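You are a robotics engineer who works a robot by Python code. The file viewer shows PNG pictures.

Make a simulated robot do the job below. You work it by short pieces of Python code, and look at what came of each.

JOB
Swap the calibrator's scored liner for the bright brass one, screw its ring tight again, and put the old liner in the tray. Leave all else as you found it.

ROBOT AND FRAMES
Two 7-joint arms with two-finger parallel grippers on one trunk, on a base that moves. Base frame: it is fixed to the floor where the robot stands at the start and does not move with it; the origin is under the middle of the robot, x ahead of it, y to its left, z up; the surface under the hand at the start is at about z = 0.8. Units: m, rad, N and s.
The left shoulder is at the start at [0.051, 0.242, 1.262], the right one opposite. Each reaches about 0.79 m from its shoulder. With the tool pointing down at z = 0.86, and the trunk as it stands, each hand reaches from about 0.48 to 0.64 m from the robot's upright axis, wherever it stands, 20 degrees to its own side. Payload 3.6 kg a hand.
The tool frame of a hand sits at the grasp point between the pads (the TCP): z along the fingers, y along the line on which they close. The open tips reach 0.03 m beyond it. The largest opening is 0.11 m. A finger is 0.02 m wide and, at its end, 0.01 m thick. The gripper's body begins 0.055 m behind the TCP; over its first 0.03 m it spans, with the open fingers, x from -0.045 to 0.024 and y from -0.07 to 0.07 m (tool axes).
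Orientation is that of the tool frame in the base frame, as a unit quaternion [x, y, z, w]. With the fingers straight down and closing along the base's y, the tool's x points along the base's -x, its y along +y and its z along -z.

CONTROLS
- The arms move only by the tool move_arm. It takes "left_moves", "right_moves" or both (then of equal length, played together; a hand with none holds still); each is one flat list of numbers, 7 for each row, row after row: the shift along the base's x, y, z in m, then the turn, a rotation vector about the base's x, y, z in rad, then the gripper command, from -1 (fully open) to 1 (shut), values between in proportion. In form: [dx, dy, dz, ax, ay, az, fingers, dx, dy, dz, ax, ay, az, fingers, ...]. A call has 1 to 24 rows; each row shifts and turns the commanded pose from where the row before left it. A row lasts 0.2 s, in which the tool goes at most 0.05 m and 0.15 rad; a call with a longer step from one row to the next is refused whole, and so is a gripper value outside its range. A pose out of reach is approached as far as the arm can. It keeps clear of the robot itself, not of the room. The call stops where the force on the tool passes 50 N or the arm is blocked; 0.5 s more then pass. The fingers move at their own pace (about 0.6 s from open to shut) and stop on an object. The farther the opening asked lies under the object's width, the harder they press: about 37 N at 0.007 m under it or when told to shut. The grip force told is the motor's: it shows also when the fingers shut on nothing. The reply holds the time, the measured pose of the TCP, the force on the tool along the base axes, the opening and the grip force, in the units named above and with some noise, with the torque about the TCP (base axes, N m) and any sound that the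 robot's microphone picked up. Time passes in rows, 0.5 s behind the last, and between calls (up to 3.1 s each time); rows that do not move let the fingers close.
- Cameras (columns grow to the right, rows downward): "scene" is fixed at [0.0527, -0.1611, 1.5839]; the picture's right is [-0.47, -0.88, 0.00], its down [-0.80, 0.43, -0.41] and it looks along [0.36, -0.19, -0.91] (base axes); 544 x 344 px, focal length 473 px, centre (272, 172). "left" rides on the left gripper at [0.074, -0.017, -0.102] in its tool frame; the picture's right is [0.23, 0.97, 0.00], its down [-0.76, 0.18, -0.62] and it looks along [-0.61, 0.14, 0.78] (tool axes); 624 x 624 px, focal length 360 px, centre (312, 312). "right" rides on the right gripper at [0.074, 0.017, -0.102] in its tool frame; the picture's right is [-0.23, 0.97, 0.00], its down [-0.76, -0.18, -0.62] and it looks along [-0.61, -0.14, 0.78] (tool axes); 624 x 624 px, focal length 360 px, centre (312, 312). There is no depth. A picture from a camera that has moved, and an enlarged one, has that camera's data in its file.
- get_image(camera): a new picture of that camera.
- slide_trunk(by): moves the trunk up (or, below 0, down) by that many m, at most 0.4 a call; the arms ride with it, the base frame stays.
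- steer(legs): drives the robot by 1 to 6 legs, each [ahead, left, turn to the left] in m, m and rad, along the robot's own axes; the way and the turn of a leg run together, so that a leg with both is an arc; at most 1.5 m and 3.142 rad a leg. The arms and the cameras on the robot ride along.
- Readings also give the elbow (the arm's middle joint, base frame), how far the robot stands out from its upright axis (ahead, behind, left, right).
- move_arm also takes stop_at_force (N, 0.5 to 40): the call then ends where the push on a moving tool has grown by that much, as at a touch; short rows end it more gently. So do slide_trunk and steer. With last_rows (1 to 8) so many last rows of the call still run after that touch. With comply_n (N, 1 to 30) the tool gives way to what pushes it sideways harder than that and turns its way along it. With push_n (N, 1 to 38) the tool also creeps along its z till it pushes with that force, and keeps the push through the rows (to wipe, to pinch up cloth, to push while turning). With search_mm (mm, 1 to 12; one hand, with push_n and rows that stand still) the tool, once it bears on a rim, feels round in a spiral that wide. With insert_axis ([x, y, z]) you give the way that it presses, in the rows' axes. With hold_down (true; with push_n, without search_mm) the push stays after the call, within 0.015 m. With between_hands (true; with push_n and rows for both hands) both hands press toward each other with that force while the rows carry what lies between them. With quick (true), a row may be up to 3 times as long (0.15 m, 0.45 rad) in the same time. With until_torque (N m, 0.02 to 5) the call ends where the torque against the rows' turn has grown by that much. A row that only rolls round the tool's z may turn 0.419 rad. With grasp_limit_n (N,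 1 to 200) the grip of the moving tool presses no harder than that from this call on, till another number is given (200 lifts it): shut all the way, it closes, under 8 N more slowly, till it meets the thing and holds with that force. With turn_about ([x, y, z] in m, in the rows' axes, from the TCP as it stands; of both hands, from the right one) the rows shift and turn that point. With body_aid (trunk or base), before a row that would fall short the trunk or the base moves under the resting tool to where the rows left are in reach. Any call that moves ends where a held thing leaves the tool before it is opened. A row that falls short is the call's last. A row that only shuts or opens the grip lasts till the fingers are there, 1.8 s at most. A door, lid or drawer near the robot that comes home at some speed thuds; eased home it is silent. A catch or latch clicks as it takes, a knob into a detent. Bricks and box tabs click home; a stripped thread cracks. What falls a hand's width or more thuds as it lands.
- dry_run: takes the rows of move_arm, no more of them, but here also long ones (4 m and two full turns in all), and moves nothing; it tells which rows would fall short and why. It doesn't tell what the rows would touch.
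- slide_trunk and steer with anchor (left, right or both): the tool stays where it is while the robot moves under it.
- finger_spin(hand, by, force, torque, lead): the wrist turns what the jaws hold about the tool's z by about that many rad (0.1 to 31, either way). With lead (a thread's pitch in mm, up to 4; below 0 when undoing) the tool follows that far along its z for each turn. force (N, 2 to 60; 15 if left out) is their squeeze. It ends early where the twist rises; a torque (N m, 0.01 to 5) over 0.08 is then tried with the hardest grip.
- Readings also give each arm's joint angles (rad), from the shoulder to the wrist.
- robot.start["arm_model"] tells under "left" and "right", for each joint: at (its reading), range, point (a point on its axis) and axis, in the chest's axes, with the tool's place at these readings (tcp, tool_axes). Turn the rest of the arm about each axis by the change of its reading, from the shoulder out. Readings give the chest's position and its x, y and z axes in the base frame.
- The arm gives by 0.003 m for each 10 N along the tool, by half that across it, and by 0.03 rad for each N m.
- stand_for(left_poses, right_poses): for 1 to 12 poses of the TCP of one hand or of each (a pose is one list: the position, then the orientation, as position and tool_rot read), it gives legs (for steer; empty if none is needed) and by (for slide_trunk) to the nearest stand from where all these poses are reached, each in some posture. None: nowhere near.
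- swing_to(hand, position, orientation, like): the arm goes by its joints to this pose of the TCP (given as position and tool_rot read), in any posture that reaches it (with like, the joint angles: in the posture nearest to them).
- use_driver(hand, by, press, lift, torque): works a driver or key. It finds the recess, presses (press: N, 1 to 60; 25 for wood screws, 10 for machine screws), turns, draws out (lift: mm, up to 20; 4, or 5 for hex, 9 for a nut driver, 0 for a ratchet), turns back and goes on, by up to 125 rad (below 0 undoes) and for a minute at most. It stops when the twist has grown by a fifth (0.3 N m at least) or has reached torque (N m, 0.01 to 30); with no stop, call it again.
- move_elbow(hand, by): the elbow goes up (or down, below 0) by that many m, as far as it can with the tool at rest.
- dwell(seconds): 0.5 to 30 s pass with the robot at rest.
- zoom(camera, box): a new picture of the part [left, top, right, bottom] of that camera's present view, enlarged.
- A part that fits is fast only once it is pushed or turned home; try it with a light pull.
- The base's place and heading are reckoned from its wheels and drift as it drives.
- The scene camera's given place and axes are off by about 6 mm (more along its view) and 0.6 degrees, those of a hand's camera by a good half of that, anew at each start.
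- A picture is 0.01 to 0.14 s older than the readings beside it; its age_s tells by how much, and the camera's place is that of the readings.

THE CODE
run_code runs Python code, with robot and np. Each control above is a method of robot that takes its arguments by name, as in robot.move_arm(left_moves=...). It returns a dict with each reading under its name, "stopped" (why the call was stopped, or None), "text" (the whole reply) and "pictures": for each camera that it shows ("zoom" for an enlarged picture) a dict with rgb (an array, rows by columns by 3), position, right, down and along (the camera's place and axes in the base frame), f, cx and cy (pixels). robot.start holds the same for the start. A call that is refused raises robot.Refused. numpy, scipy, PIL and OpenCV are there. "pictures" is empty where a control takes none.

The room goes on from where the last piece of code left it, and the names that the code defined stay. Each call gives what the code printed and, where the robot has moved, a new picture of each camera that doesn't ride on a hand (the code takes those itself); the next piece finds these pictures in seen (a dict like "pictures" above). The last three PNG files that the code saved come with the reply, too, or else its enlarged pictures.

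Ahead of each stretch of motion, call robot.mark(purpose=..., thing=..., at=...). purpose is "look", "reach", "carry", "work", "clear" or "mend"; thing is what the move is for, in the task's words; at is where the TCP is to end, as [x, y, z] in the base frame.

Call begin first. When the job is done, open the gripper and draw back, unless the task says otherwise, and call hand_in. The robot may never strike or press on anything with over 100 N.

Request:
begin()

```text
The code runs in /workdir/runs/start0.
time: 0.0
left_position: [0.4056, -0.0686, 1.0622]
left_tool_rot: [0.0, 1.0, 0.0, 0.0]
left_wrist_force: [-1.1, 0.6, -0.3]
left_torque: [0.0, -0.02, -0.02]
left_grip_width: 0.1102
left_grasp_force: 0.0
left_joint angles: [1.7, 0.01, -1.649, 1.539, -2.091, 1.805, -2.18]
left_elbow: [0.3632, 0.2154, 1.2725]
right_position: [0.3257, -0.4402, 0.9831]
right_tool_rot: [0.001, 1.0, 0.0, 0.0]
right_wrist_force: [-0.3, -1.3, -0.5]
right_torque: [0.01, 0.0, 0.02]
right_grip_width: 0.1101
right_grasp_force: 0.1
right_joint angles: [-0.363, 2.084, -0.218, 2.1, 1.918, -0.866, 0.768]
right_elbow: [0.1404, -0.5191, 1.3823]
trunk travel left (down, up): [-0.377, 0.386]
robot x, y, heading: [0.0012, 0.0031, 0.0]
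stands out: [0.465, 0.272, 0.296, 0.592]
chest position: [0.0328, -0.0004, 1.2642]
chest axes: [[0.9961, 0.0, -0.0877], [0.0, 1.0, 0.0002], [0.0877, -0.0002, 0.9961]]
at 0 s; pictures: scene
```

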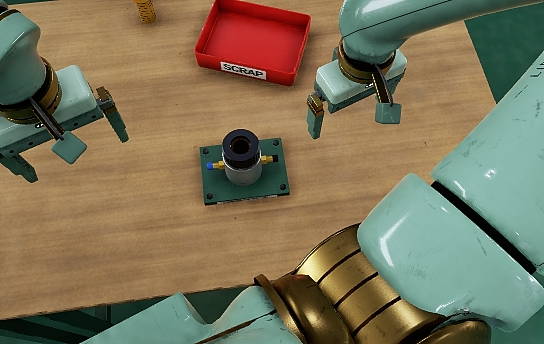

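```python
from PIL import Image
print(robot.start.keys())
print(robot.start['arm_model'])
def save(p,name):
    Image.fromarray(np.asarray(p['rgb']).astype('uint8')).save(name)
def cam(p):
    return {k:(np.round(v,4).tolist() if k!='rgb' else np.asarray(v).shape) for k,v in p.items()}
P={}
for c in ['left','right']:
    r=robot.get_image(camera=c); P[c]=r['pictures'][c]; save(P[c],c+'0.png'); print(cam(P[c]))
r=robot.zoom(camera='scene',box=[185,110,305,220]); z=r['pictures']['zoom']; save(z,'z0.png'); print(cam(z))
print(cam(robot.start['pictures']['scene']))
```

```text
dict_keys(['stopped', 'text', 'time', 'left_position', 'left_tool_rot', 'left_wrist_force', 'left_torque', 'left_grip_width', 'left_grasp_force', 'left_joint angles', 'left_elbow', 'right_position', 'right_tool_rot', 'right_wrist_force', 'right_torque', 'right_grip_width', 'right_grasp_force', 'right_joint angles', 'right_elbow', 'trunk travel left (down, up)', 'robot x, y, heading', 'stands out', 'chest position', 'chest axes', 'pictures', 'arm_model'])
{'left': {'at': [1.6996, 0.0103, -1.64969, 1.53973, -2.09108, 1.8038, -2.17922], 'range': [[-1.15192, 2.96706], [-0.40143, 2.56563], [-2.56563, 2.56563], [0.03491, 2.51327], [-2.86234, 2.86234], [-2.86234, 2.86234], [-3.00197, 3.00197]], 'point': [[0.0194, 0.174, 0.0002], [0.0194, 0.242, 0.0002], [0.1123, 0.243, 0.0122], [0.3294, 0.2162, 0.0381], [0.363, 0.1256, 0.0353], [0.373, -0.0695, 0.0211], [0.3779, -0.0695, -0.0337]], 'axis': [[0.0, -1.0, 0.0002], [-0.1288, 0.0002, 0.9917], [-0.9916, -0.0104, -0.1288], [0.1276, 0.0785, -0.9887], [-0.0512, 0.9961, 0.0725], [0.6637, 0.4954, 0.5604], [-0.0877, 0.0003, 0.9961]], 'slides': [False, False, False, False, False, False, False], 'tcp': [0.3897, -0.0695, -0.1682], 'tool_axes': [[-0.9961, -0.0005, -0.0877],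 [-0.0005, 1.0, -0.0003], [0.0877, -0.0003, -0.9961]]}, 'right': {'at': [-0.3632, 2.08392, -0.21747, 2.09911, 1.91847, -0.86568, 0.76829], 'range': [[-1.15192, 2.96706], [-0.40143, 2.56563], [-2.56563, 2.56563], [0.03491, 2.51327], [-2.86234, 2.86234], [-2.86234, 2.86234], [-3.00197, 3.00197]], 'point': [[0.0194, -0.1734, 0.0003], [0.0194, -0.2414, 0.0003], [0.0357, -0.3229, 0.0433], [0.0985, -0.5163, 0.1283], [0.1745, -0.5078, 0.0693], [0.3005, -0.4397, -0.0643], [0.3053, -0.4397, -0.1191]], 'axis': [[0.0, -1.0, 0.0002], [-0.9349, 0.0001, 0.3549], [0.1742, -0.8711, 0.4592], [0.5036, 0.4795, 0.7186], [0.643, 0.3475, -0.6825], [0.6428, -0.6236, -0.4448], [0.088, -0.0008, -0.9961]], 'slides': [False, False, False, False, False, False, False], 'tcp': [0.3172, -0.4398, -0.2536], 'tool_axes': [[-0.9961, 0.001, -0.088], [0.0011, 1.0, -0.0007], [0.088, -0.0008, -0.9961]]}}
{'position': [0.3308, -0.086, 1.1636], 'right': [-0.2272, 0.9738, 0.001], 'down': [0.7622, 0.1772, 0.6227], 'along': [0.6062, 0.1422, -0.7825], 'f': 360.0, 'cx': 312.0, 'cy': 312.0, 'age_s': 0.071, 'rgb': (624, 624, 3)}
{'position': [0.2532, -0.4225, 1.0838], 'right': [0.2293, 0.9733, 0.0003], 'down': [0.761, -0.1795, 0.6234], 'along': [0.6069, -0.1427, -0.7819], 'f': 360.0, 'cx': 312.0, 'cy': 312.0, 'age_s': 0.102, 'rgb': (624, 624, 3)}
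{'position': [0.0527, -0.1611, 1.5839], 'right': [-0.4728, -0.8812, 0.0], 'down': [-0.8037, 0.4312, -0.4101], 'along': [0.3614, -0.1939, -0.912], 'f': 1477.8, 'cx': 356.4, 'cy': 193.9, 'age_s': 0.071, 'rgb': (344, 544, 3)}
{'position': [0.0527, -0.1611, 1.5839], 'right': [-0.4728, -0.8812, 0.0], 'down': [-0.8037, 0.4312, -0.4101], 'along': [0.3614, -0.1939, -0.912], 'f': 472.6, 'cx': 272.0, 'cy': 172.0, 'age_s': 0.071, 'rgb': (344, 544, 3)}
at 0 s; pictures: left0.png, right0.png, z0.png
```

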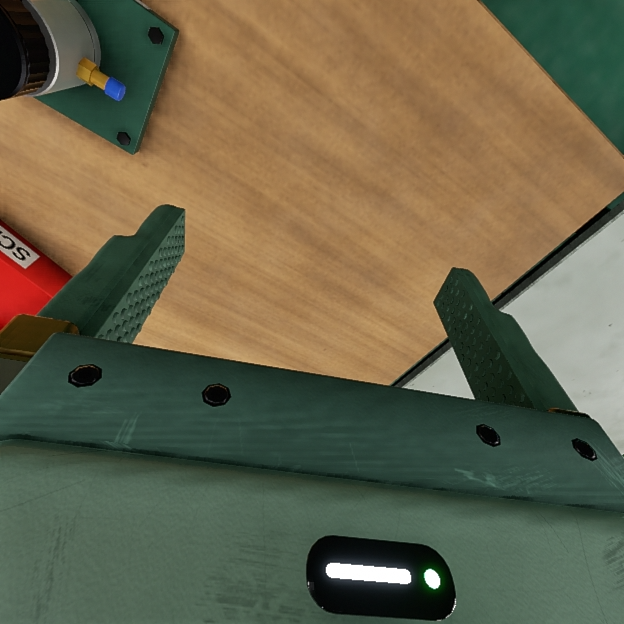

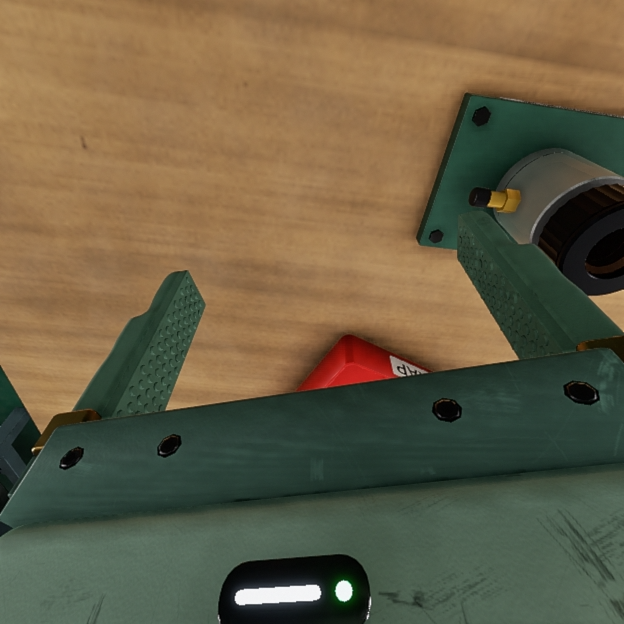

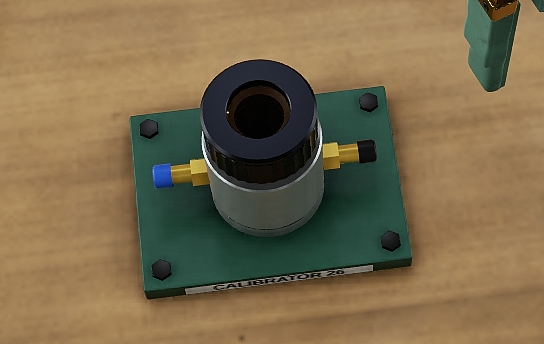

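```python
def zoom(c,box,name=None,scale=2):
    r=robot.zoom(camera=c,box=box); z=r['pictures']['zoom']
    if name:
        im=Image.fromarray(np.asarray(z['rgb']).astype('uint8'))
        im=im.resize((im.width*scale,im.height*scale),Image.LANCZOS); im.save(name)
    return z
Z1=zoom('scene',[197,122,287,192],'z1.png');print(cam(Z1))
Z2=zoom('scene',[100,0,190,57],'z2.png');print(cam(Z2))
Z3=zoom('scene',[170,0,330,101],'z3.png');print(cam(Z3))
```

```text
{'position': [0.0527, -0.1611, 1.5839], 'right': [-0.4728, -0.8812, 0.0], 'down': [-0.8037, 0.4312, -0.4101], 'along': [0.3614, -0.1939, -0.912], 'f': 2322.3, 'cx': 419.4, 'cy': 245.7, 'age_s': 0.071, 'rgb': (344, 544, 3)}
{'position': [0.0527, -0.1611, 1.5839], 'right': [-0.4728, -0.8812, 0.0], 'down': [-0.8037, 0.4312, -0.4101], 'along': [0.3614, -0.1939, -0.912], 'f': 2852.0, 'cx': 1038.5, 'cy': 1038.0, 'age_s': 0.071, 'rgb': (344, 544, 3)}
{'position': [0.0527, -0.1611, 1.5839], 'right': [-0.4728, -0.8812, 0.0], 'down': [-0.8037, 0.4312, -0.4101], 'along': [0.3614, -0.1939, -0.912], 'f': 1606.7, 'cx': 346.8, 'cy': 584.8, 'age_s': 0.071, 'rgb': (344, 544, 3)}
at 0 s; pictures: z1.png, z2.png, z3.png
```

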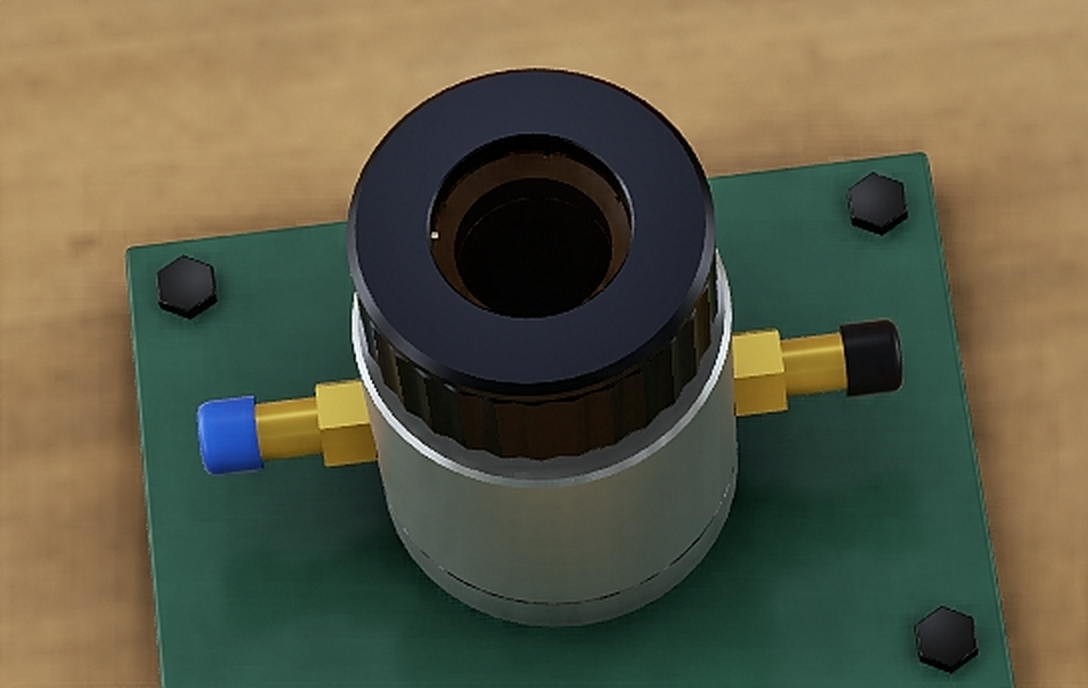

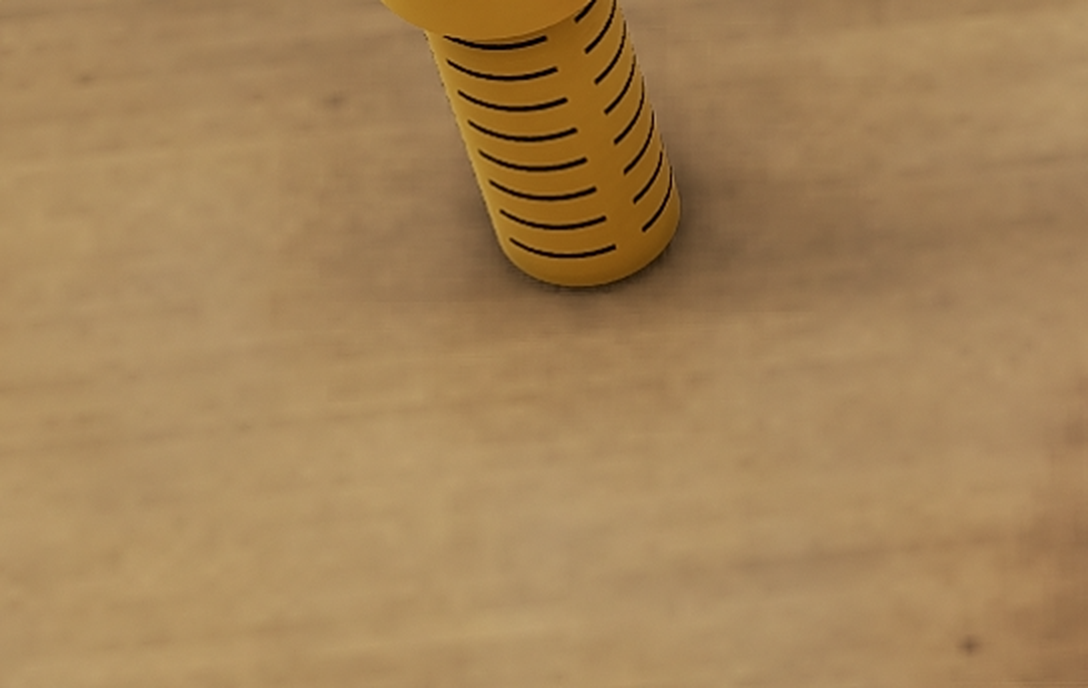

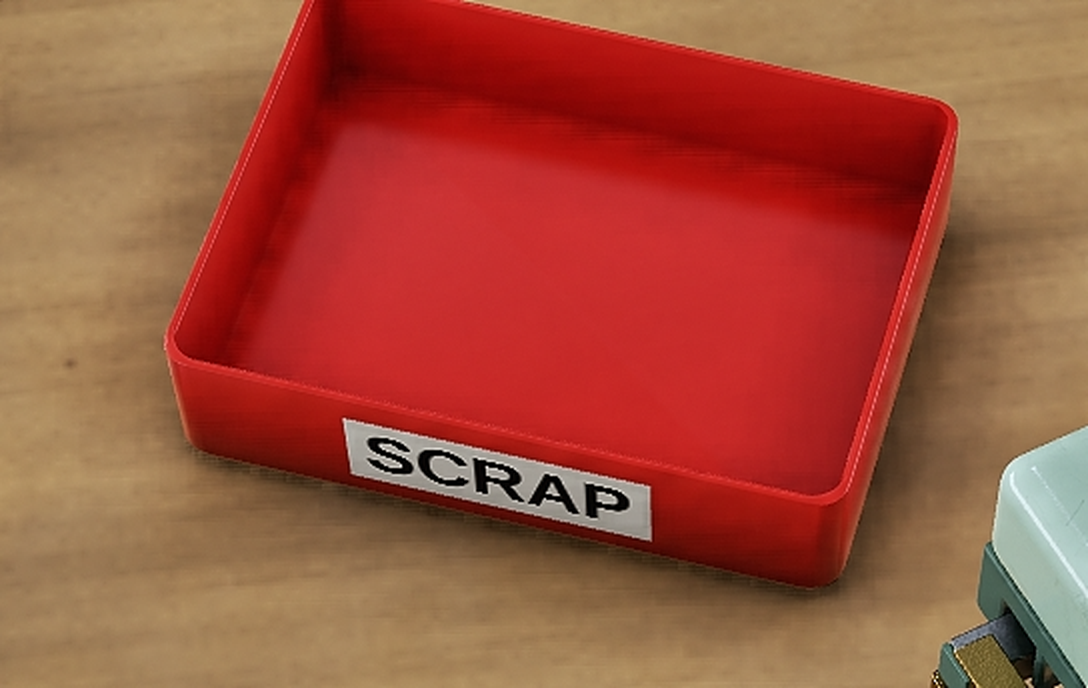

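```python
def ray(p,u,v):
    d=np.array(p['along'])+np.array(p['right'])*(u-p['cx'])/p['f']+np.array(p['down'])*(v-p['cy'])/p['f']
    return np.array(p['position']),d/np.linalg.norm(d)
def onz(p,u,v,z):
    o,d=ray(p,u,v); return o+d*(z-o[2])/d[2]
def tri(*obs):
    A=np.zeros((3,3));b=np.zeros(3);R=[]
    for p,u,v in obs:
        o,d=ray(p,u,v);M=np.eye(3)-np.outer(d,d);A+=M;b+=M@o;R.append((o,M))
    x=np.linalg.solve(A,b)
    return x,[float(np.linalg.norm(M@(x-o))) for o,M in R]
def proj(p,X):
    d=np.asarray(X)-np.array(p['position']);zz=d@np.array(p['along'])
    return np.stack([p['cx']+p['f']*(d@np.array(p['right']))/zz,p['cy']+p['f']*(d@np.array(p['down']))/zz],-1)
np.set_printoptions(precision=4,suppress=True)
Z0=z
print(tri((Z0,161,270),(P['left'],156,35)))
print(tri((Z0,149,128),(P['left'],124,138)))
print(tri((Z0,390,240),(P['right'],481,116)))
print(tri((Z0,368,102),(P['right'],436,236)))
print('blue',tri((Z0,161,176),(P['left'],116,90)))
print('black',tri((Z0,367,151),(P['right'],480,198)))
ZR=zoom('right',[440,110,624,310],'zr.png',1.5 and 2)
ZL=zoom('left',[0,0,190,170],'zl.png',2)
print(cam(ZR),cam(ZL))
```

```text
(array([ 0.3658, -0.2041,  0.814 ]), [0.003427339558096662, 0.003427339558096636])
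(array([ 0.4513, -0.2368,  0.808 ]), [0.00389577487307127, 0.003895774873071335])
(array([ 0.3223, -0.3263,  0.8213]), [0.0011164003806198787, 0.0011164003806197937])
(array([ 0.403 , -0.3566,  0.8228]), [0.00026314621853269516, 0.0002631462185329668])
blue (array([ 0.406 , -0.227 ,  0.8385]), [0.0033861178978444434, 0.0033861178978443545])
black (array([ 0.3648, -0.3347,  0.8502]), [0.0011333193488968928, 0.0011333193488968336])
{'position': [0.2532, -0.4225, 1.0838], 'right': [0.2293, 0.9733, 0.0003], 'down': [0.761, -0.1795, 0.6234], 'along': [0.6069, -0.1427, -0.7819], 'f': 1123.1, 'cx': -349.4, 'cy': 630.2, 'age_s': 0.102, 'rgb': (624, 624, 3)} {'position': [0.3308, -0.086, 1.1636], 'right': [-0.2272, 0.9738, 0.001], 'down': [0.7622, 0.1772, 0.6227], 'along': [0.6062, 0.1422, -0.7825], 'f': 1182.2, 'cx': 1024.7, 'cy': 1024.7, 'age_s': 0.071, 'rgb': (624, 624, 3)}
at 0 s; pictures: zr.png, zl.png
```

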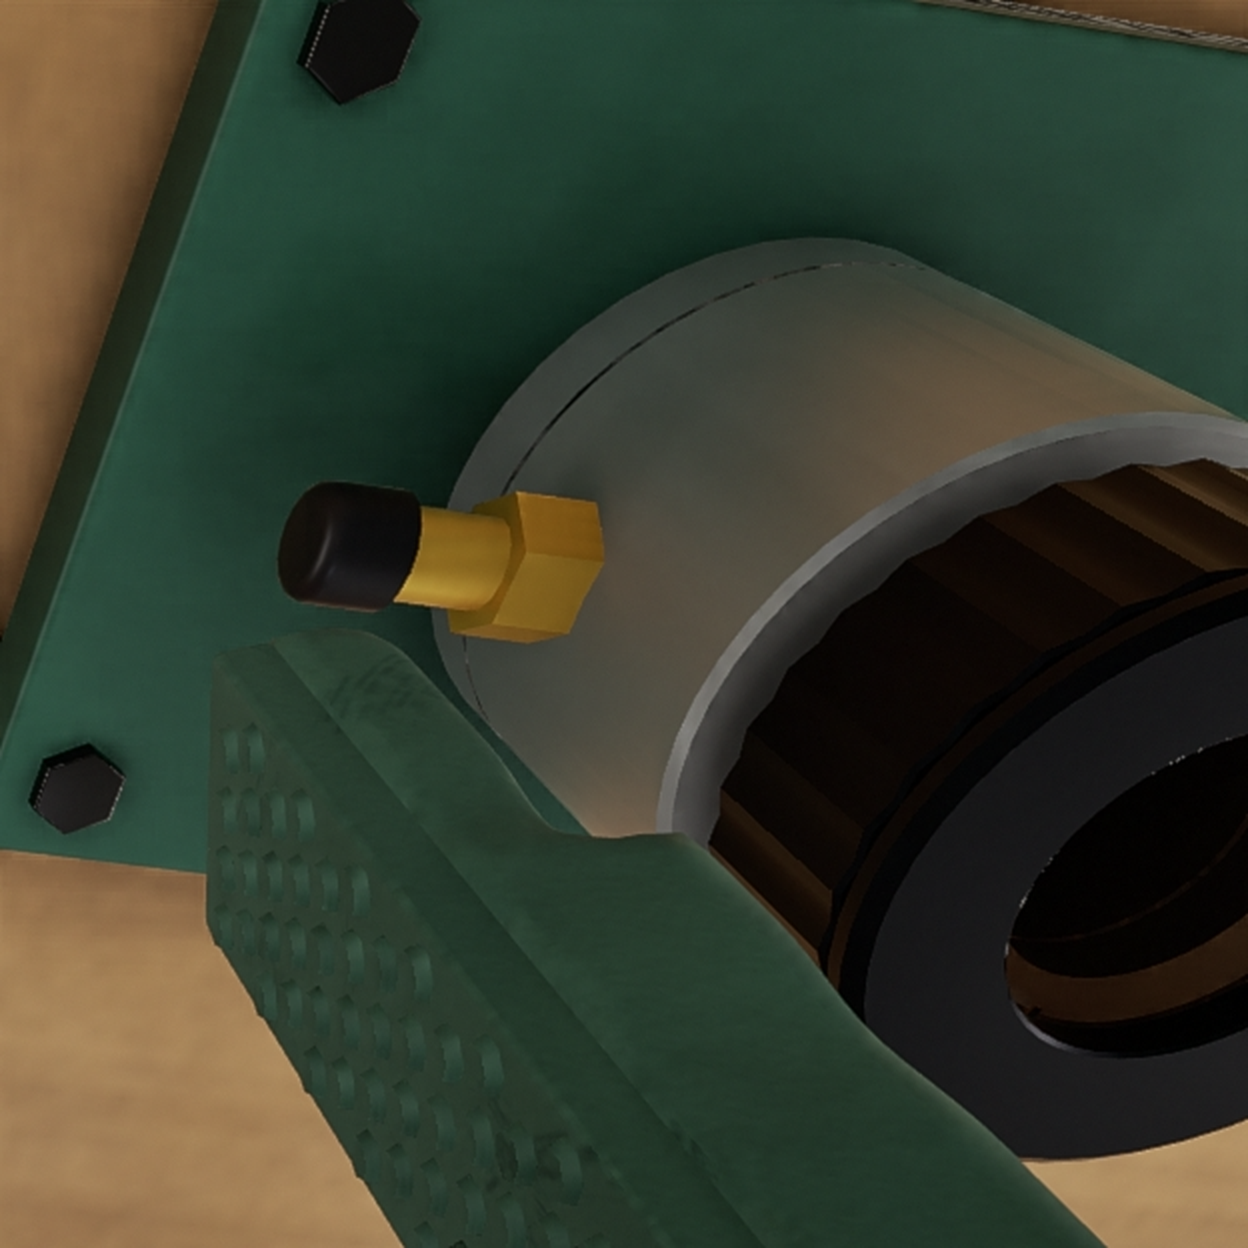

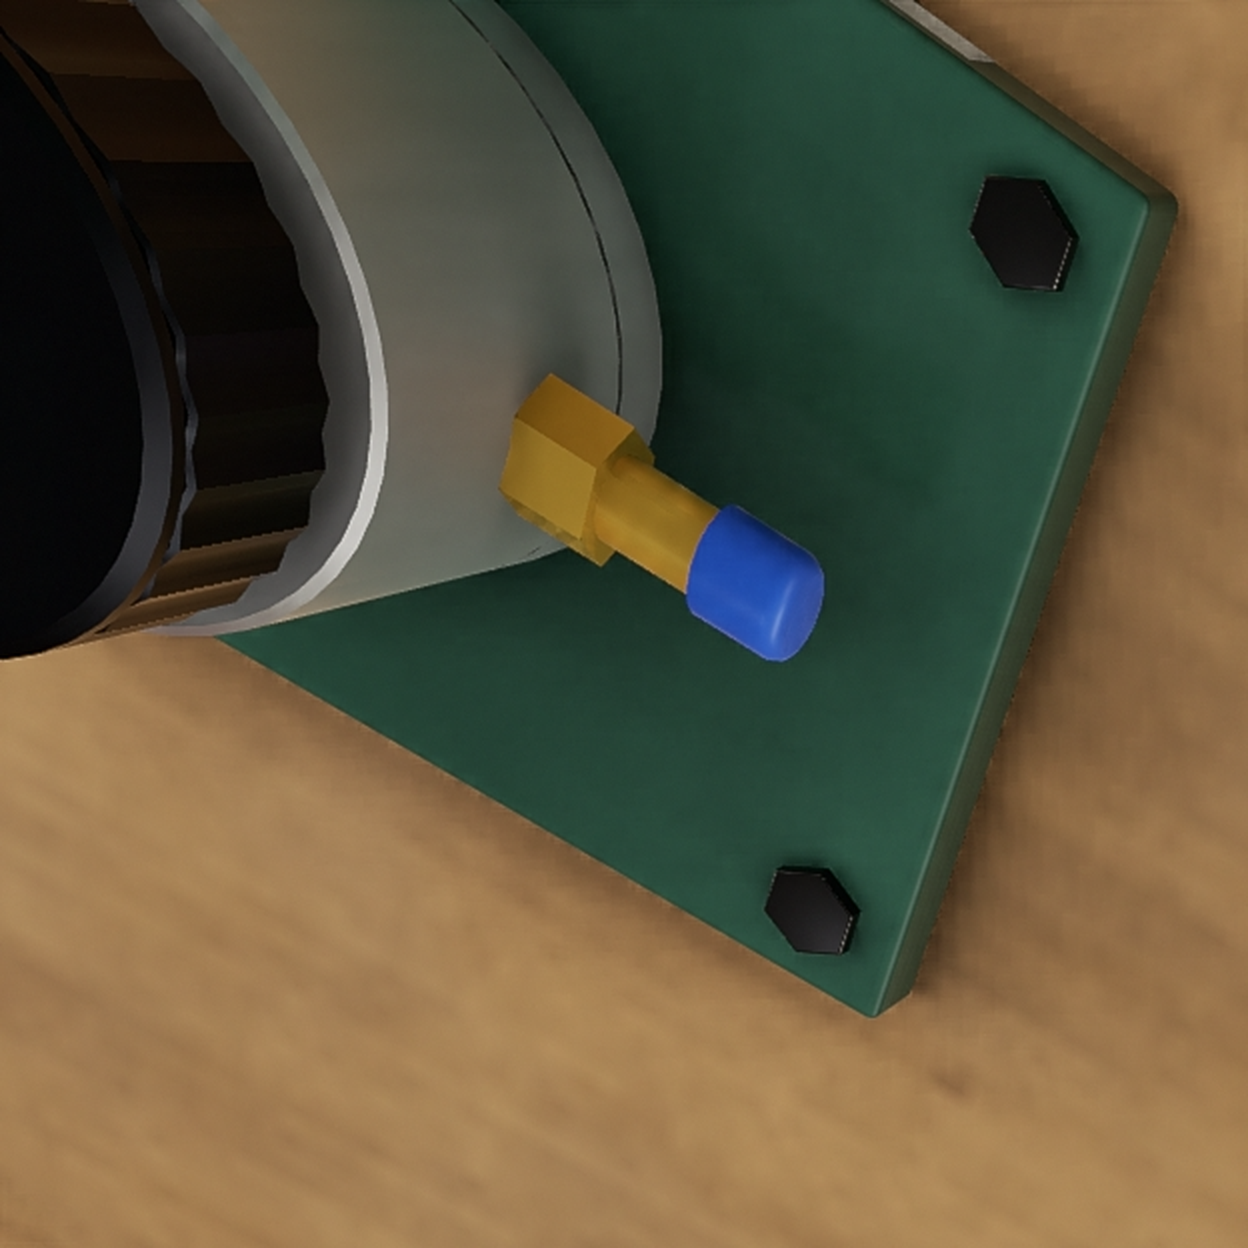

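```python
from scipy.optimize import least_squares
from scipy.spatial.transform import Rotation as Rot
S=robot.start
def tag(p,c,r):
    p['cam']=c
    if c!='scene':
        p['R']=Rot.from_quat(r[c+'_tool_rot']).as_matrix(); p['tcp']=np.array(r[c+'_position'])
    else: p['R']=np.eye(3)
    return p
for p in (Z0,Z1,Z2,Z3): tag(p,'scene',S)
for p in (ZR,P['right']): tag(p,'right',S)
for p in (ZL,P['left']): tag(p,'left',S)
def corr(p,e):
    R=p['R']; dR=Rot.from_rotvec(R@e[3:6]).as_matrix()
    q=dict(p); q['position']=np.array(p['position'])+R@e[:3]
    for k in('right','down','along'): q[k]=dR@np.array(p[k])
    return q
names=['cx','cy','yaw','zp','zb','a','b','rb','zt','rr','zr','rh','A','B','z0']
x0=dict(cx=.385,cy=-.28,yaw=-.35,zp=.812,zb=.816,a=.045,b=.065,rb=.032,zt=.88,rr=.028,zr=.905,rh=.016,A=.055,B=.075,z0=.8)
pts=[ # pic,u,v,kind,sx,sy,scale
(Z1,186,284,'bolt',1,1,2),(Z1,877,200,'bolt',1,-1,2),(Z1,946,636,'bolt',-1,-1,2),(Z0,161,269,'bolt',-1,1,1),
(ZR,363,42,'bolt',-1,-1,2),(ZR,78,792,'bolt',1,-1,2),(ZL,1019,234,'bolt',-1,1,2),(ZL,808,911,'bolt',1,1,2),
(ZL,1149,197,'ct',-1,1,2),(ZL,874,1018,'ct',1,1,2),(ZL,1180,203,'cb',-1,1,2),(ZL,910,995,'cb',1,1,2),
(Z1,126,248,'ct',1,1,2),(Z1,926,151,'ct',1,-1,2),(Z0,144,291,'ct',-1,1,1),(Z0,412,258,'ct',-1,-1,1),(Z0,146,299,'cb',-1,1,1),
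(P['right'],471,93,'ct',-1,-1,1),(P['right'],419,245,'ct',1,-1,1)]
circ=[(Z1,'rr','zr',2,[(357,228),(706,222),(535,70),(530,383)]),(Z1,'rh','zr',2,[(429,228),(634,222),(533,133),(530,318)]),
(Z1,'rb','zt',2,[(538,488),(352,315),(733,305)]),(Z1,'rb','zp',2,[(555,627)]),
(ZR,'rb','zp',2,[(820,237),(640,290),(500,417),(435,600)]),(ZR,'rb','zt',2,[(1130,412),(900,495),(740,635),(660,810)]),
(ZR,'rr','zr',2,[(1248,617),(1050,718),(900,895),(865,1020),(1060,1160),(1248,1125)]),(ZR,'rh','zr',2,[(1005,965),(1110,1057),(1248,1022),(1248,737),(1100,810)]),
(ZL,'rb','zp',2,[(500,0),(600,145),(662,350)]),(ZL,'rb','zt',2,[(205,0),(330,205),(388,420),(335,580)]),(ZL,'rr','zr',2,[(80,220),(142,430),(100,590)])]
CI={'scene':0,'left':1,'right':2}
def circ_res(q,c,r,z,uv):
    out=[]
    th=np.linspace(0,2*np.pi,1441)
    Q=proj(q,np.c_[c[0]+r*np.cos(th),c[1]+r*np.sin(th),np.full_like(th,z)])
    for u in uv:
        i=np.argmin(((Q-u)**2).sum(1)); i=min(i,1439); t=Q[i+1]-Q[i]; t/=np.linalg.norm(t)
        d=u-Q[i]; out.append(d[0]*t[1]-d[1]*t[0])
    return np.array(out)
def res(x):
    m=dict(zip(names,x)); E=x[len(names):].reshape(3,6); out=[]
    c,s=np.cos(m['yaw']),np.sin(m['yaw'])
    for p,u,v,k,sx,sy,sc in pts:
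        q=corr(p,E[CI[p['cam']]])
        a,b,zz={'bolt':(m['a'],m['b'],m['zb']),'ct':(m['A'],m['B'],m['zp']),'cb':(m['A'],m['B'],m['z0'])}[k]
        X=[m['cx']+c*a*sx-s*b*sy,m['cy']+s*a*sx+c*b*sy,zz]
        out+=list((proj(q,X)-np.array([u,v])/sc)/1.5)
    for p,r,zk,sc,uv in circ:
        q=corr(p,E[CI[p['cam']]]); out+=list(circ_res(q,(m['cx'],m['cy']),m[r],m[zk],np.array(uv)/sc)/1.5)
    out+=list(E[0]/np.array([.005,.005,.008,.007,.007,.007]))
    for i in(1,2): out+=list(E[i]/np.array([.0025]*3+[.004]*3))
    out.append((m['z0']-.8)/.01)
    return np.array(out)
sol=least_squares(res,np.r_[[x0[k] for k in names],np.zeros(18)],x_scale=.01,diff_step=None)
M=dict(zip(names,sol.x));E=sol.x[len(names):].reshape(3,6)
sd=np.sqrt(np.diag(np.linalg.inv(sol.jac.T@sol.jac)))
for k,s_ in zip(names,sd): print(k,round(M[k],4),round(s_,4))
print(E); print(np.round(sol.fun,1))
q=corr(Z2,E[0]); 
for uv in [(497,235),(580,286),(681,212)]: print(onz(q,uv[0]/2,uv[1]/2,M['z0']))
q=corr(Z3,E[0])
for uv in [(190,448),(835,590)]: print(onz(q,uv[0]/2,uv[1]/2,M['z0']))
for uv in [(165,355),(840,505),(960,105)]: print(onz(q,uv[0]/2,uv[1]/2,M['z0']+.04))
```

```text
cx 0.3861 0.002
cy -0.2797 0.0019
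yaw -0.3575 0.0032
zp 0.8131 0.0034
zb 0.8157 0.0033
a 0.0441 0.0004
b 0.0644 0.0006
rb 0.0322 0.0003
zt 0.8732 0.0029
rr 0.0286 0.0003
zr 0.9062 0.0026
rh 0.0168 0.0002
A 0.0547 0.0005
B 0.0752 0.0007
z0 0.8 0.0035
[[ 0.0001  0.005  -0.0041 -0.0028 -0.0006 -0.0004]
 [-0.0026 -0.0012 -0.0006  0.0034 -0.0024 -0.0004]
 [ 0.0027 -0.0001  0.0002  0.005   0.001  -0.003 ]]
[-0.   0.   0.5  0.4  0.3 -0.1 -0.  -0.3  0.4  0.3  0.5  0.2  0.6 -0.5
  0.4 -0.1 -0.1  1.2 -0.4  0.7  0.4 -1.2 -0.6 -0.2 -0.3 -0.5  0.5  0.
 -0.3 -0.3  0.4 -0.8  0.4 -0.1  0.6  1.6  0.1  0.4  0.5  0.1 -0.7  0.1
  0.4 -0.1 -0.6 -0.2 -0.  -0.2 -0.6 -0.2  0.3  0.3  0.9  1.  -0.2  0.4
  0.2  0.3  0.4 -0.8  1.1 -0.3 -0.1 -1.4 -0.8  0.1  1.7  0.7 -0.9 -0.8
  0.9 -0.5 -2.1  1.5 -0.2 -0.6  0.4  0.5 -0.3  0.   1.  -0.5 -0.4 -0.1
 -0.1 -1.1 -0.5 -0.3  0.8 -0.6 -0.1  1.1 -0.   0.1  1.2  0.2 -0.7 -0. ]
[ 0.8059 -0.2477  0.8   ]
[ 0.7884 -0.2562  0.8   ]
[ 0.7955 -0.2781  0.8   ]
[ 0.6397 -0.3038  0.8   ]
[ 0.5057 -0.4478  0.8   ]
[ 0.6425 -0.3035  0.84  ]
[ 0.5065 -0.4479  0.84  ]
[ 0.6152 -0.5498  0.84  ]
at 0 s; pictures: none, as the robot has not moved
```

```python
SC=tag(S['pictures']['scene'],'scene',S); q=corr(SC,E[0])
for uv in [(0,319),(170,298),(255,287),(466,24),(497,105)]: print(uv,onz(q,*uv,.8))
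q=corr(P['left'],E[1])
for uv in [(480,0),(623,157),(623,195),(392,385)]: print(uv,onz(q,*uv,.8))
def down(yaw=0):
    return (Rot.from_rotvec([0,0,yaw])*Rot.from_quat([0,1,0,0])).as_quat().tolist()
cal=[.386,-.28,.91]; new=[.803,-.265,.89]; tray=[.62,-.42,.90]
for nm,L,R_ in [('R cal',None,[cal]),('L cal',[cal],None),('R all',None,[cal,new,tray]),('L all',[cal,new,tray],None),('R all L cal',[cal],[cal,new,tray]),('L all R cal',[cal,new,tray],[cal]),('R new',None,[new]),('R tray',None,[tray])]:
    kw={}
    if L: kw['left_poses']=[p+down(-.4) for p in L]
    if R_: kw['right_poses']=[p+down(0) for p in R_]
    try:
        r=robot.stand_for(**kw); print(nm,r['text'])
    except Exception as e: print(nm,e)
im=Image.fromarray(np.asarray(SC['rgb']).astype('uint8')).resize((1360,860),Image.LANCZOS); im.save('s.png')
```

```text
(0, 319) [0.3409 0.1769 0.8   ]
(170, 298) [ 0.2436 -0.0734  0.8   ]
(255, 287) [ 0.1942 -0.2025  0.8   ]
(466, 24) [ 0.4712 -0.8477  0.8   ]
(497, 105) [ 0.2821 -0.7759  0.8   ]
(480, 0) [0.2901 0.0335 0.8   ]
(623, 157) [0.3625 0.2255 0.8   ]
(623, 195) [0.3941 0.2534 0.8   ]
(392, 385) [0.7288 0.1309 0.8   ]
R cal legs: []
by: 0.0
L cal legs: [[0.075, -0.15, 0.0]]
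by: 0.0
R all legs: [[0.15, 0.0, 0.0], [0.0, 0.0, 1.047]]
by: 0.0
L all legs: [[0.15, 0.0, 0.0], [0.0, 0.0, -1.571]]
by: 0.0
R all L cal legs: None
by: None
L all R cal legs: [[0.15, -0.075, 0.0], [0.0, 0.0, -1.047]]
by: 0.0
R new legs: [[0.15, 0.0, 0.0], [0.0, 0.0, 0.524]]
by: -0.1
R tray legs: [[0.075, -0.075, 0.0]]
by: -0.1
at 0 s; pictures: scene, s.png
```

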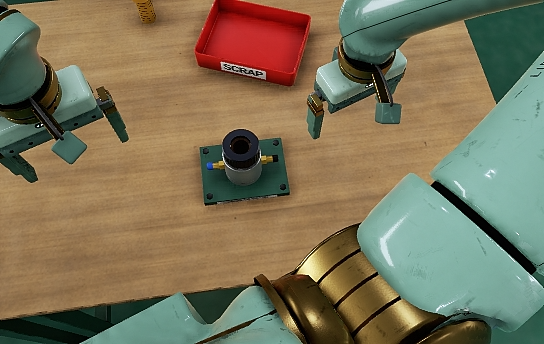

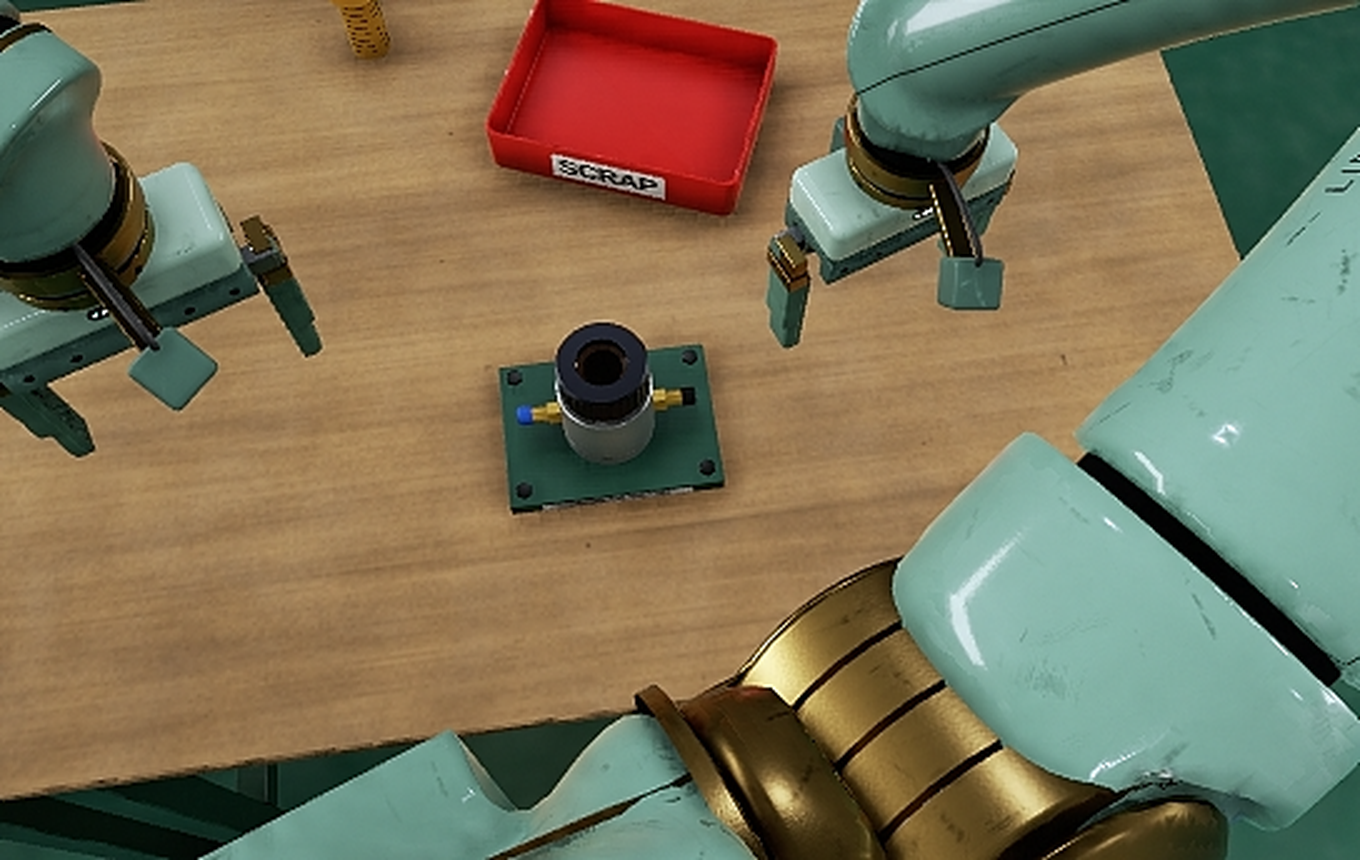

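```python
def ori(yaw=0,tilt=0):
    # tilt>0: fingers lean outward along the heading yaw
    return Rot.from_rotvec([0,0,yaw])*Rot.from_rotvec([0,-tilt,0])*Rot.from_quat([0,1,0,0])
for t in [0,15,25,35,45,60,75]:
    qd=ori(0,np.radians(t)).as_quat().tolist()
    out=[]
    for nm,ps in [('new',[new]),('tray',[tray]),('all',[cal,new,tray])]:
        r=robot.stand_for(right_poses=[p+qd for p in ps]); out.append((nm,r.get('legs'),r.get('by')))
    print(t,out)
for x in [.58,.6,.62,.64,.66,.68,.7,.72,.75]:
    r=robot.stand_for(right_poses=[[x,-.265,.9]+down(0)]); print(x,r.get('legs'),r.get('by'))
p0=np.array(S['right_position'])
for t in [0,30,45,60]:
    r=robot.dry_run(right_moves=list(np.array(new)-p0)+[0,-np.radians(t),0,-1]); print(t,r['text'])
```

```text
0 [('new', [[0.15, 0.0, 0.0], [0.0, 0.0, 0.524]], -0.1), ('tray', [[0.075, -0.075, 0.0]], -0.1), ('all', [[0.15, 0.0, 0.0], [0.0, 0.0, 1.047]], 0.0)]
15 [('new', [[0.15, 0.0, 0.0], [0.0, 0.0, 0.262]], -0.1), ('tray', [[0.075, 0.0, 0.0]], -0.1), ('all', [[0.15, 0.0, 0.0], [0.0, 0.0, 1.047]], 0.0)]
25 [('new', [[0.075, 0.0, 0.0], [0.0, 0.0, 0.262]], -0.2), ('tray', [], -0.2), ('all', [[0.075, 0.0, 0.0], [0.0, 0.0, 1.047]], -0.1)]
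35 [('new', [[0.15, 0.0, 0.0]], -0.1), ('tray', [], -0.1), ('all', [[0.0, 0.075, 0.0], [0.0, 0.0, 0.524]], -0.3)]
45 [('new', [[0.15, 0.0, 0.0]], -0.1), ('tray', [], -0.1), ('all', [[0.15, 0.0, 0.0], [0.0, 0.0, 0.524]], 0.0)]
60 [('new', [], -0.3), ('tray', [], -0.1), ('all', [[0.15, 0.0, 0.0], [0.0, 0.0, 0.262]], 0.0)]
75 [('new', [], -0.3), ('tray', [], -0.1), ('all', [[0.075, 0.075, 0.0], [0.0, 0.0, 0.262]], -0.1)]
0.58 [] -0.2
0.6 [] -0.2
0.62 [[0.075, 0.0, 0.0]] -0.1
0.64 [[0.15, 0.0, 0.0]] 0.0
0.66 [[0.15, 0.0, 0.0]] -0.1
0.68 [[0.15, 0.0, 0.0]] -0.1
0.7 [[0.15, 0.0, 0.0]] -0.1
0.72 [[0.075, 0.0, 0.0], [0.0, 0.0, 0.262]] -0.2
0.75 [[0.15, 0.0, 0.0], [0.0, 0.0, 0.262]] -0.1
0 right hand would fall short: row 1 (row 1: the arm is stretched; short by 0.187 m and 0.0 rad; no clear posture reaches the last pose from here; it does with the base 0.1 m ahead and 0.0 to the left and the trunk moved by -0.3; with body_aid the robot looks for a place from which the rows are in reach)
30 right hand would fall short: row 1 (row 1: the arm is stretched; short by 0.111 m and 0.105 rad; the last pose is in reach with the trunk moved by -0.3 m; with body_aid the robot looks for a place from which the rows are in reach)
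45 right hand would fall short: row 1 (row 1: the arm is stretched; short by 0.077 m and 0.122 rad; the last pose is in reach with the trunk moved by -0.2 m; with body_aid the robot looks for a place from which the rows are in reach)
60 right hand would fall short: row 1 (row 1: the arm is stretched; short by 0.055 m and 0.105 rad; the last pose is in reach with the trunk moved by -0.15 m; with body_aid the robot looks for a place from which the rows are in reach)
at 0 s; pictures: scene
```

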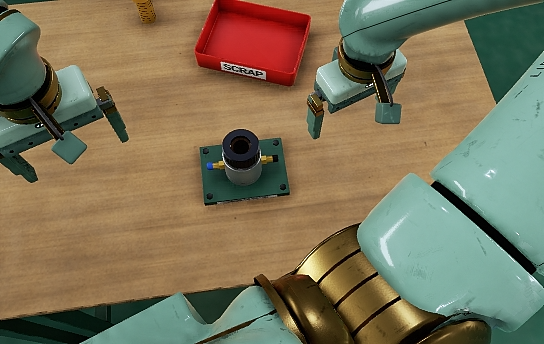

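```python
def bright(p,name,g=.55,scale=2):
    a=(255*(np.asarray(p['rgb'])/255.)**g).astype('uint8'); im=Image.fromarray(a); im.resize((int(im.width*scale),int(im.height*scale)),Image.LANCZOS).save(name)
a=zoom('scene',[0,250,150,344]); bright(a,'a.png')
b=zoom('scene',[150,262,280,344]); bright(b,'b.png')
c=zoom('right',[0,350,160,510]); bright(c,'c.png',scale=1)
for t in [0,10,20,25,35,40,50]:
    r=robot.dry_run(right_moves=list(np.array([.803,-.265,.90])-p0)+[0,-np.radians(t),0,-1]); print(t,r['text'][60:260])
for t in [0,20,30,45]:
    r=robot.dry_run(right_moves=list(np.array([.6,-.40,.90])-p0)+[0,-np.radians(t),0,-1]); print('tray',t,r['text'][:260])
for t in [0,20,30,45]:
    r=robot.dry_run(right_moves=list(np.array([.386,-.28,1.0])-p0)+[0,-np.radians(t),0,-1]+[0,0,-.1,0,0,0,-1]); print('cal',t,r['text'][:360])
```

```text
0 hed; short by 0.185 m and 0.0 rad; no clear posture reaches the last pose from here; it does with the base 0.1 m ahead and 0.0 to the left and the trunk moved by -0.3; with body_aid the robot looks fo
10 hed; short by 0.161 m and 0.052 rad; no clear posture reaches the last pose from here; it does with the base 0.1 m ahead and 0.0 to the left and the trunk moved by -0.3; with body_aid the robot looks 
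20 hed; short by 0.134 m and 0.105 rad; the last pose is in reach with the trunk moved by -0.25 m; with body_aid the robot looks for a place from which the rows are in reach)
25 hed; short by 0.121 m and 0.105 rad; the last pose is in reach with the trunk moved by -0.2 m; with body_aid the robot looks for a place from which the rows are in reach)
35 hed; short by 0.095 m and 0.105 rad; the last pose is in reach with the trunk moved by -0.25 m; with body_aid the robot looks for a place from which the rows are in reach)
40 hed; short by 0.083 m and 0.122 rad; the last pose is in reach with the trunk moved by -0.25 m; with body_aid the robot looks for a place from which the rows are in reach)
50 hed; short by 0.063 m and 0.122 rad; the last pose is in reach with the trunk moved by -0.2 m; with body_aid the robot looks for a place from which the rows are in reach)
tray 0 every row is in reach
tray 20 every row is in reach
tray 30 every row is in reach
tray 45 every row is in reach
cal 0 every row is in reach
cal 20 every row is in reach
cal 30 every row is in reach
cal 45 every row is in reach
at 0 s; pictures: scene, a.png, b.png, c.png
```

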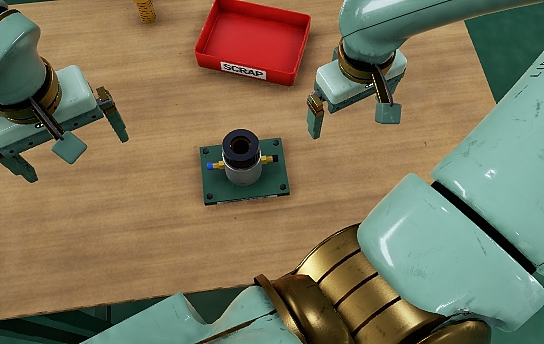

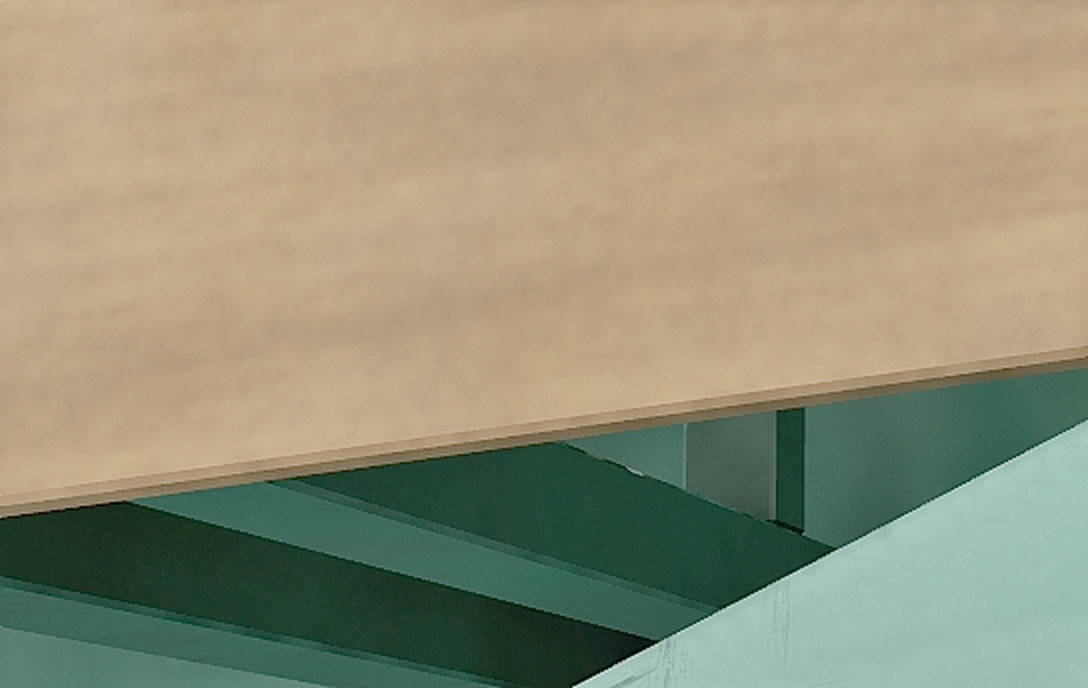

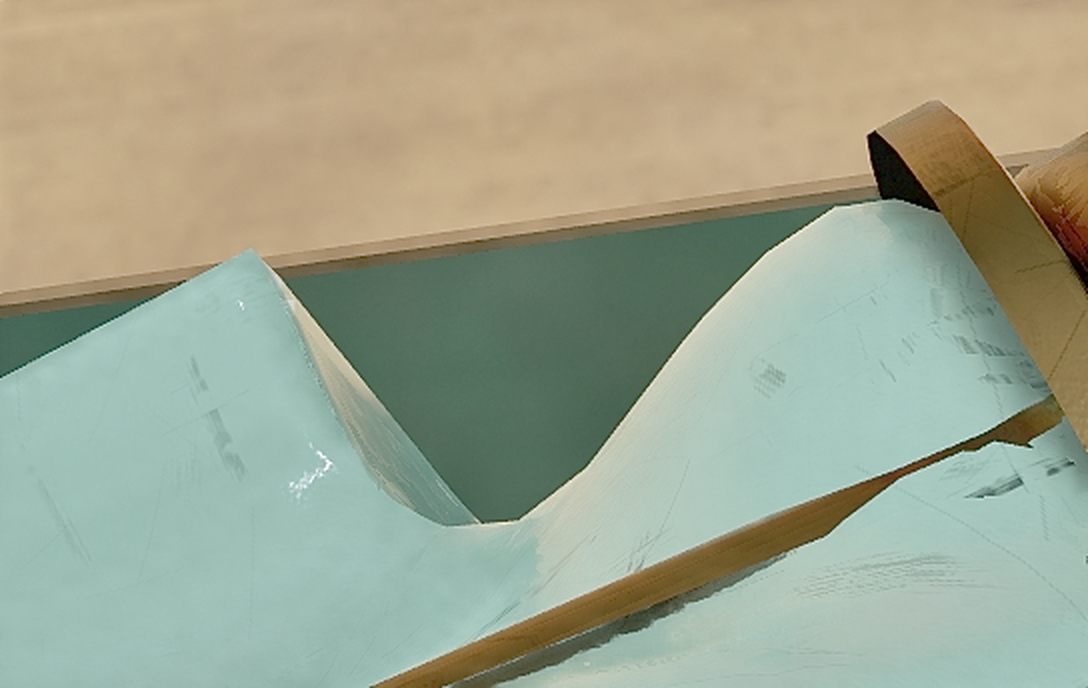

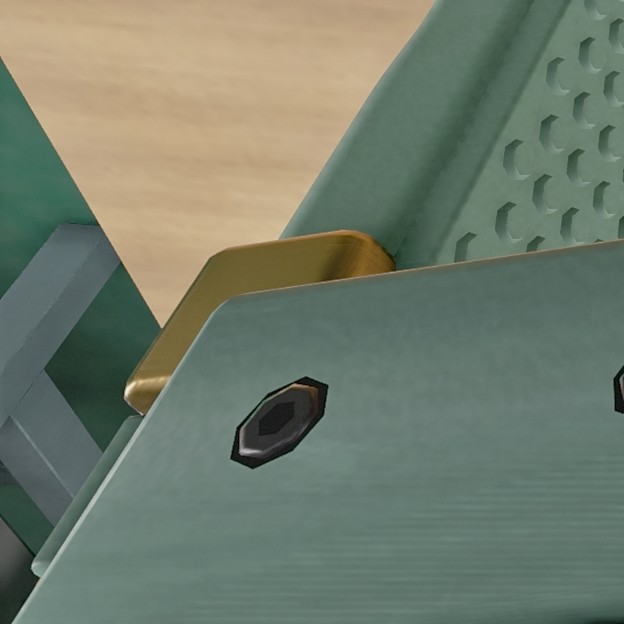

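```python
last=S
def G(w): return float(np.clip(1-w/.055,-1,1))
def show(r,h='right'):
    global last; last=r
    R=Rot.from_quat(r[h+'_tool_rot']); Rm=R.as_matrix()
    print('t',r['time'],'stop',r['stopped'],'| p',np.array(r[h+'_position']),'yaw %.3f'%np.arctan2(-Rm[0,1],Rm[1,1]),'zax',Rm[:,2],'F',r[h+'_wrist_force'],'T',r[h+'_torque'],'w',r[h+'_grip_width'],'gf',r[h+'_grasp_force'],'q',r[h+'_joint angles'])
    ex=[l for l in r['text'].split('\n') if not l.startswith(('left_','right_','time','trunk travel','robot x','stands out','chest'))]
    if ex: print('   ',ex)
    return r
def pose(h='right'): return np.array(last[h+'_position']),Rot.from_quat(last[h+'_tool_rot'])
def plan(wps,g0,h='right',v=.04,w=.13,blend=.03,start=None,nmin=2):
    """wps: list of (pos, Rot or None, grip). smooth rows with rounded corners, eased ends"""
    from scipy.ndimage import gaussian_filter1d
    p,R=start or pose(h); Ps=[p];Rv=[np.zeros(3)];Gs=[g0];T=[0.]
    for q,Q,g in wps:
        rv=Rv[-1] if Q is None else (np.array(Q,float) if not isinstance(Q,Rot) else (Q*R.inv()).as_rotvec())
        T.append(T[-1]+max(np.linalg.norm(np.array(q)-Ps[-1])/v,np.linalg.norm(rv-Rv[-1])/w,1e-3)); Ps.append(np.array(q,float));Rv.append(rv);Gs.append(g)
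    tt=np.linspace(0,T[-1],1001); X=np.c_[np.array(Ps),np.array(Rv),Gs]
    Y=np.stack([np.interp(tt,T,X[:,i]) for i in range(7)],1)
    if len(wps)>1 and blend:
        sg=min(blend/v/2/T[-1]*1000,200); Yp=np.r_[2*Y[0]-Y[:0:-1],Y,2*Y[-1]-Y[-2::-1]]
        Y[:,:6]=gaussian_filter1d(Yp,sg,axis=0)[1000:2001,:6]
    n=max(nmin,int(np.ceil(T[-1]+1.2)))
    wt=np.ones(n)
    if n>=3: wt[0]=.5;wt[-1]=.35
    if n>=6: wt[-2]=.85
    s=np.r_[0,np.cumsum(wt)]/wt.sum()*T[-1]
    Zs=np.stack([np.interp(s,tt,Y[:,i]) for i in range(7)],1); rows=[]
    for a,b in zip(Zs[:-1],Zs[1:]):
        rows.append(list(b[:3]-a[:3])+list((Rot.from_rotvec(b[3:6])*Rot.from_rotvec(a[3:6]).inv()).as_rotvec())+[float(np.clip(b[6],-1,1))])
    return rows
def flat(rows): return [float(x) for r in rows for x in r]
def run(rows,h='right',**kw):
    for i in range(0,len(rows),24):
        r=show(robot.move_arm(**{h+'_moves':flat(rows[i:i+24])},**kw),h)
        if r['stopped']: break
    return r
def dry(rows,h='right'): print(len(rows),robot.dry_run(**{h+'_moves':flat(rows[:24])})['text'])
def pic(c,name=None,box=None,scale=2,g=1):
    r=robot.zoom(camera=c,box=box) if box else robot.get_image(camera=c)
    p=tag(r['pictures']['zoom' if box else c],c,r if 'right_tool_rot' in r else last)
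    if name: bright(p,name,g,scale)
    return p
rows=plan([([.386,-.280,.962],ori(-.5),G(.088))],-1,v=.035); dry(rows)
robot.mark(purpose='reach',thing="calibrator's ring",at=[.386,-.280,.913])
run(rows)
A1=pic('right','a.png',g=.7)
```

```text
7 every row is in reach
t 2.5 stop None | p [ 0.3871 -0.2805  0.9627] yaw -0.497 zax [ 0.0019 -0.0005 -1.    ] F [0.4, -0.5, -0.1] T [0.0, -0.01, -0.03] w 0.089 gf 0.0 q [-0.939, 2.424, 0.429, 2.077, 1.84, -0.848, 1.819]
    ["right joints allow a turn about the tool's z of: [1.222, -4.887]"]
at 2 s; pictures: scene, a.png
```

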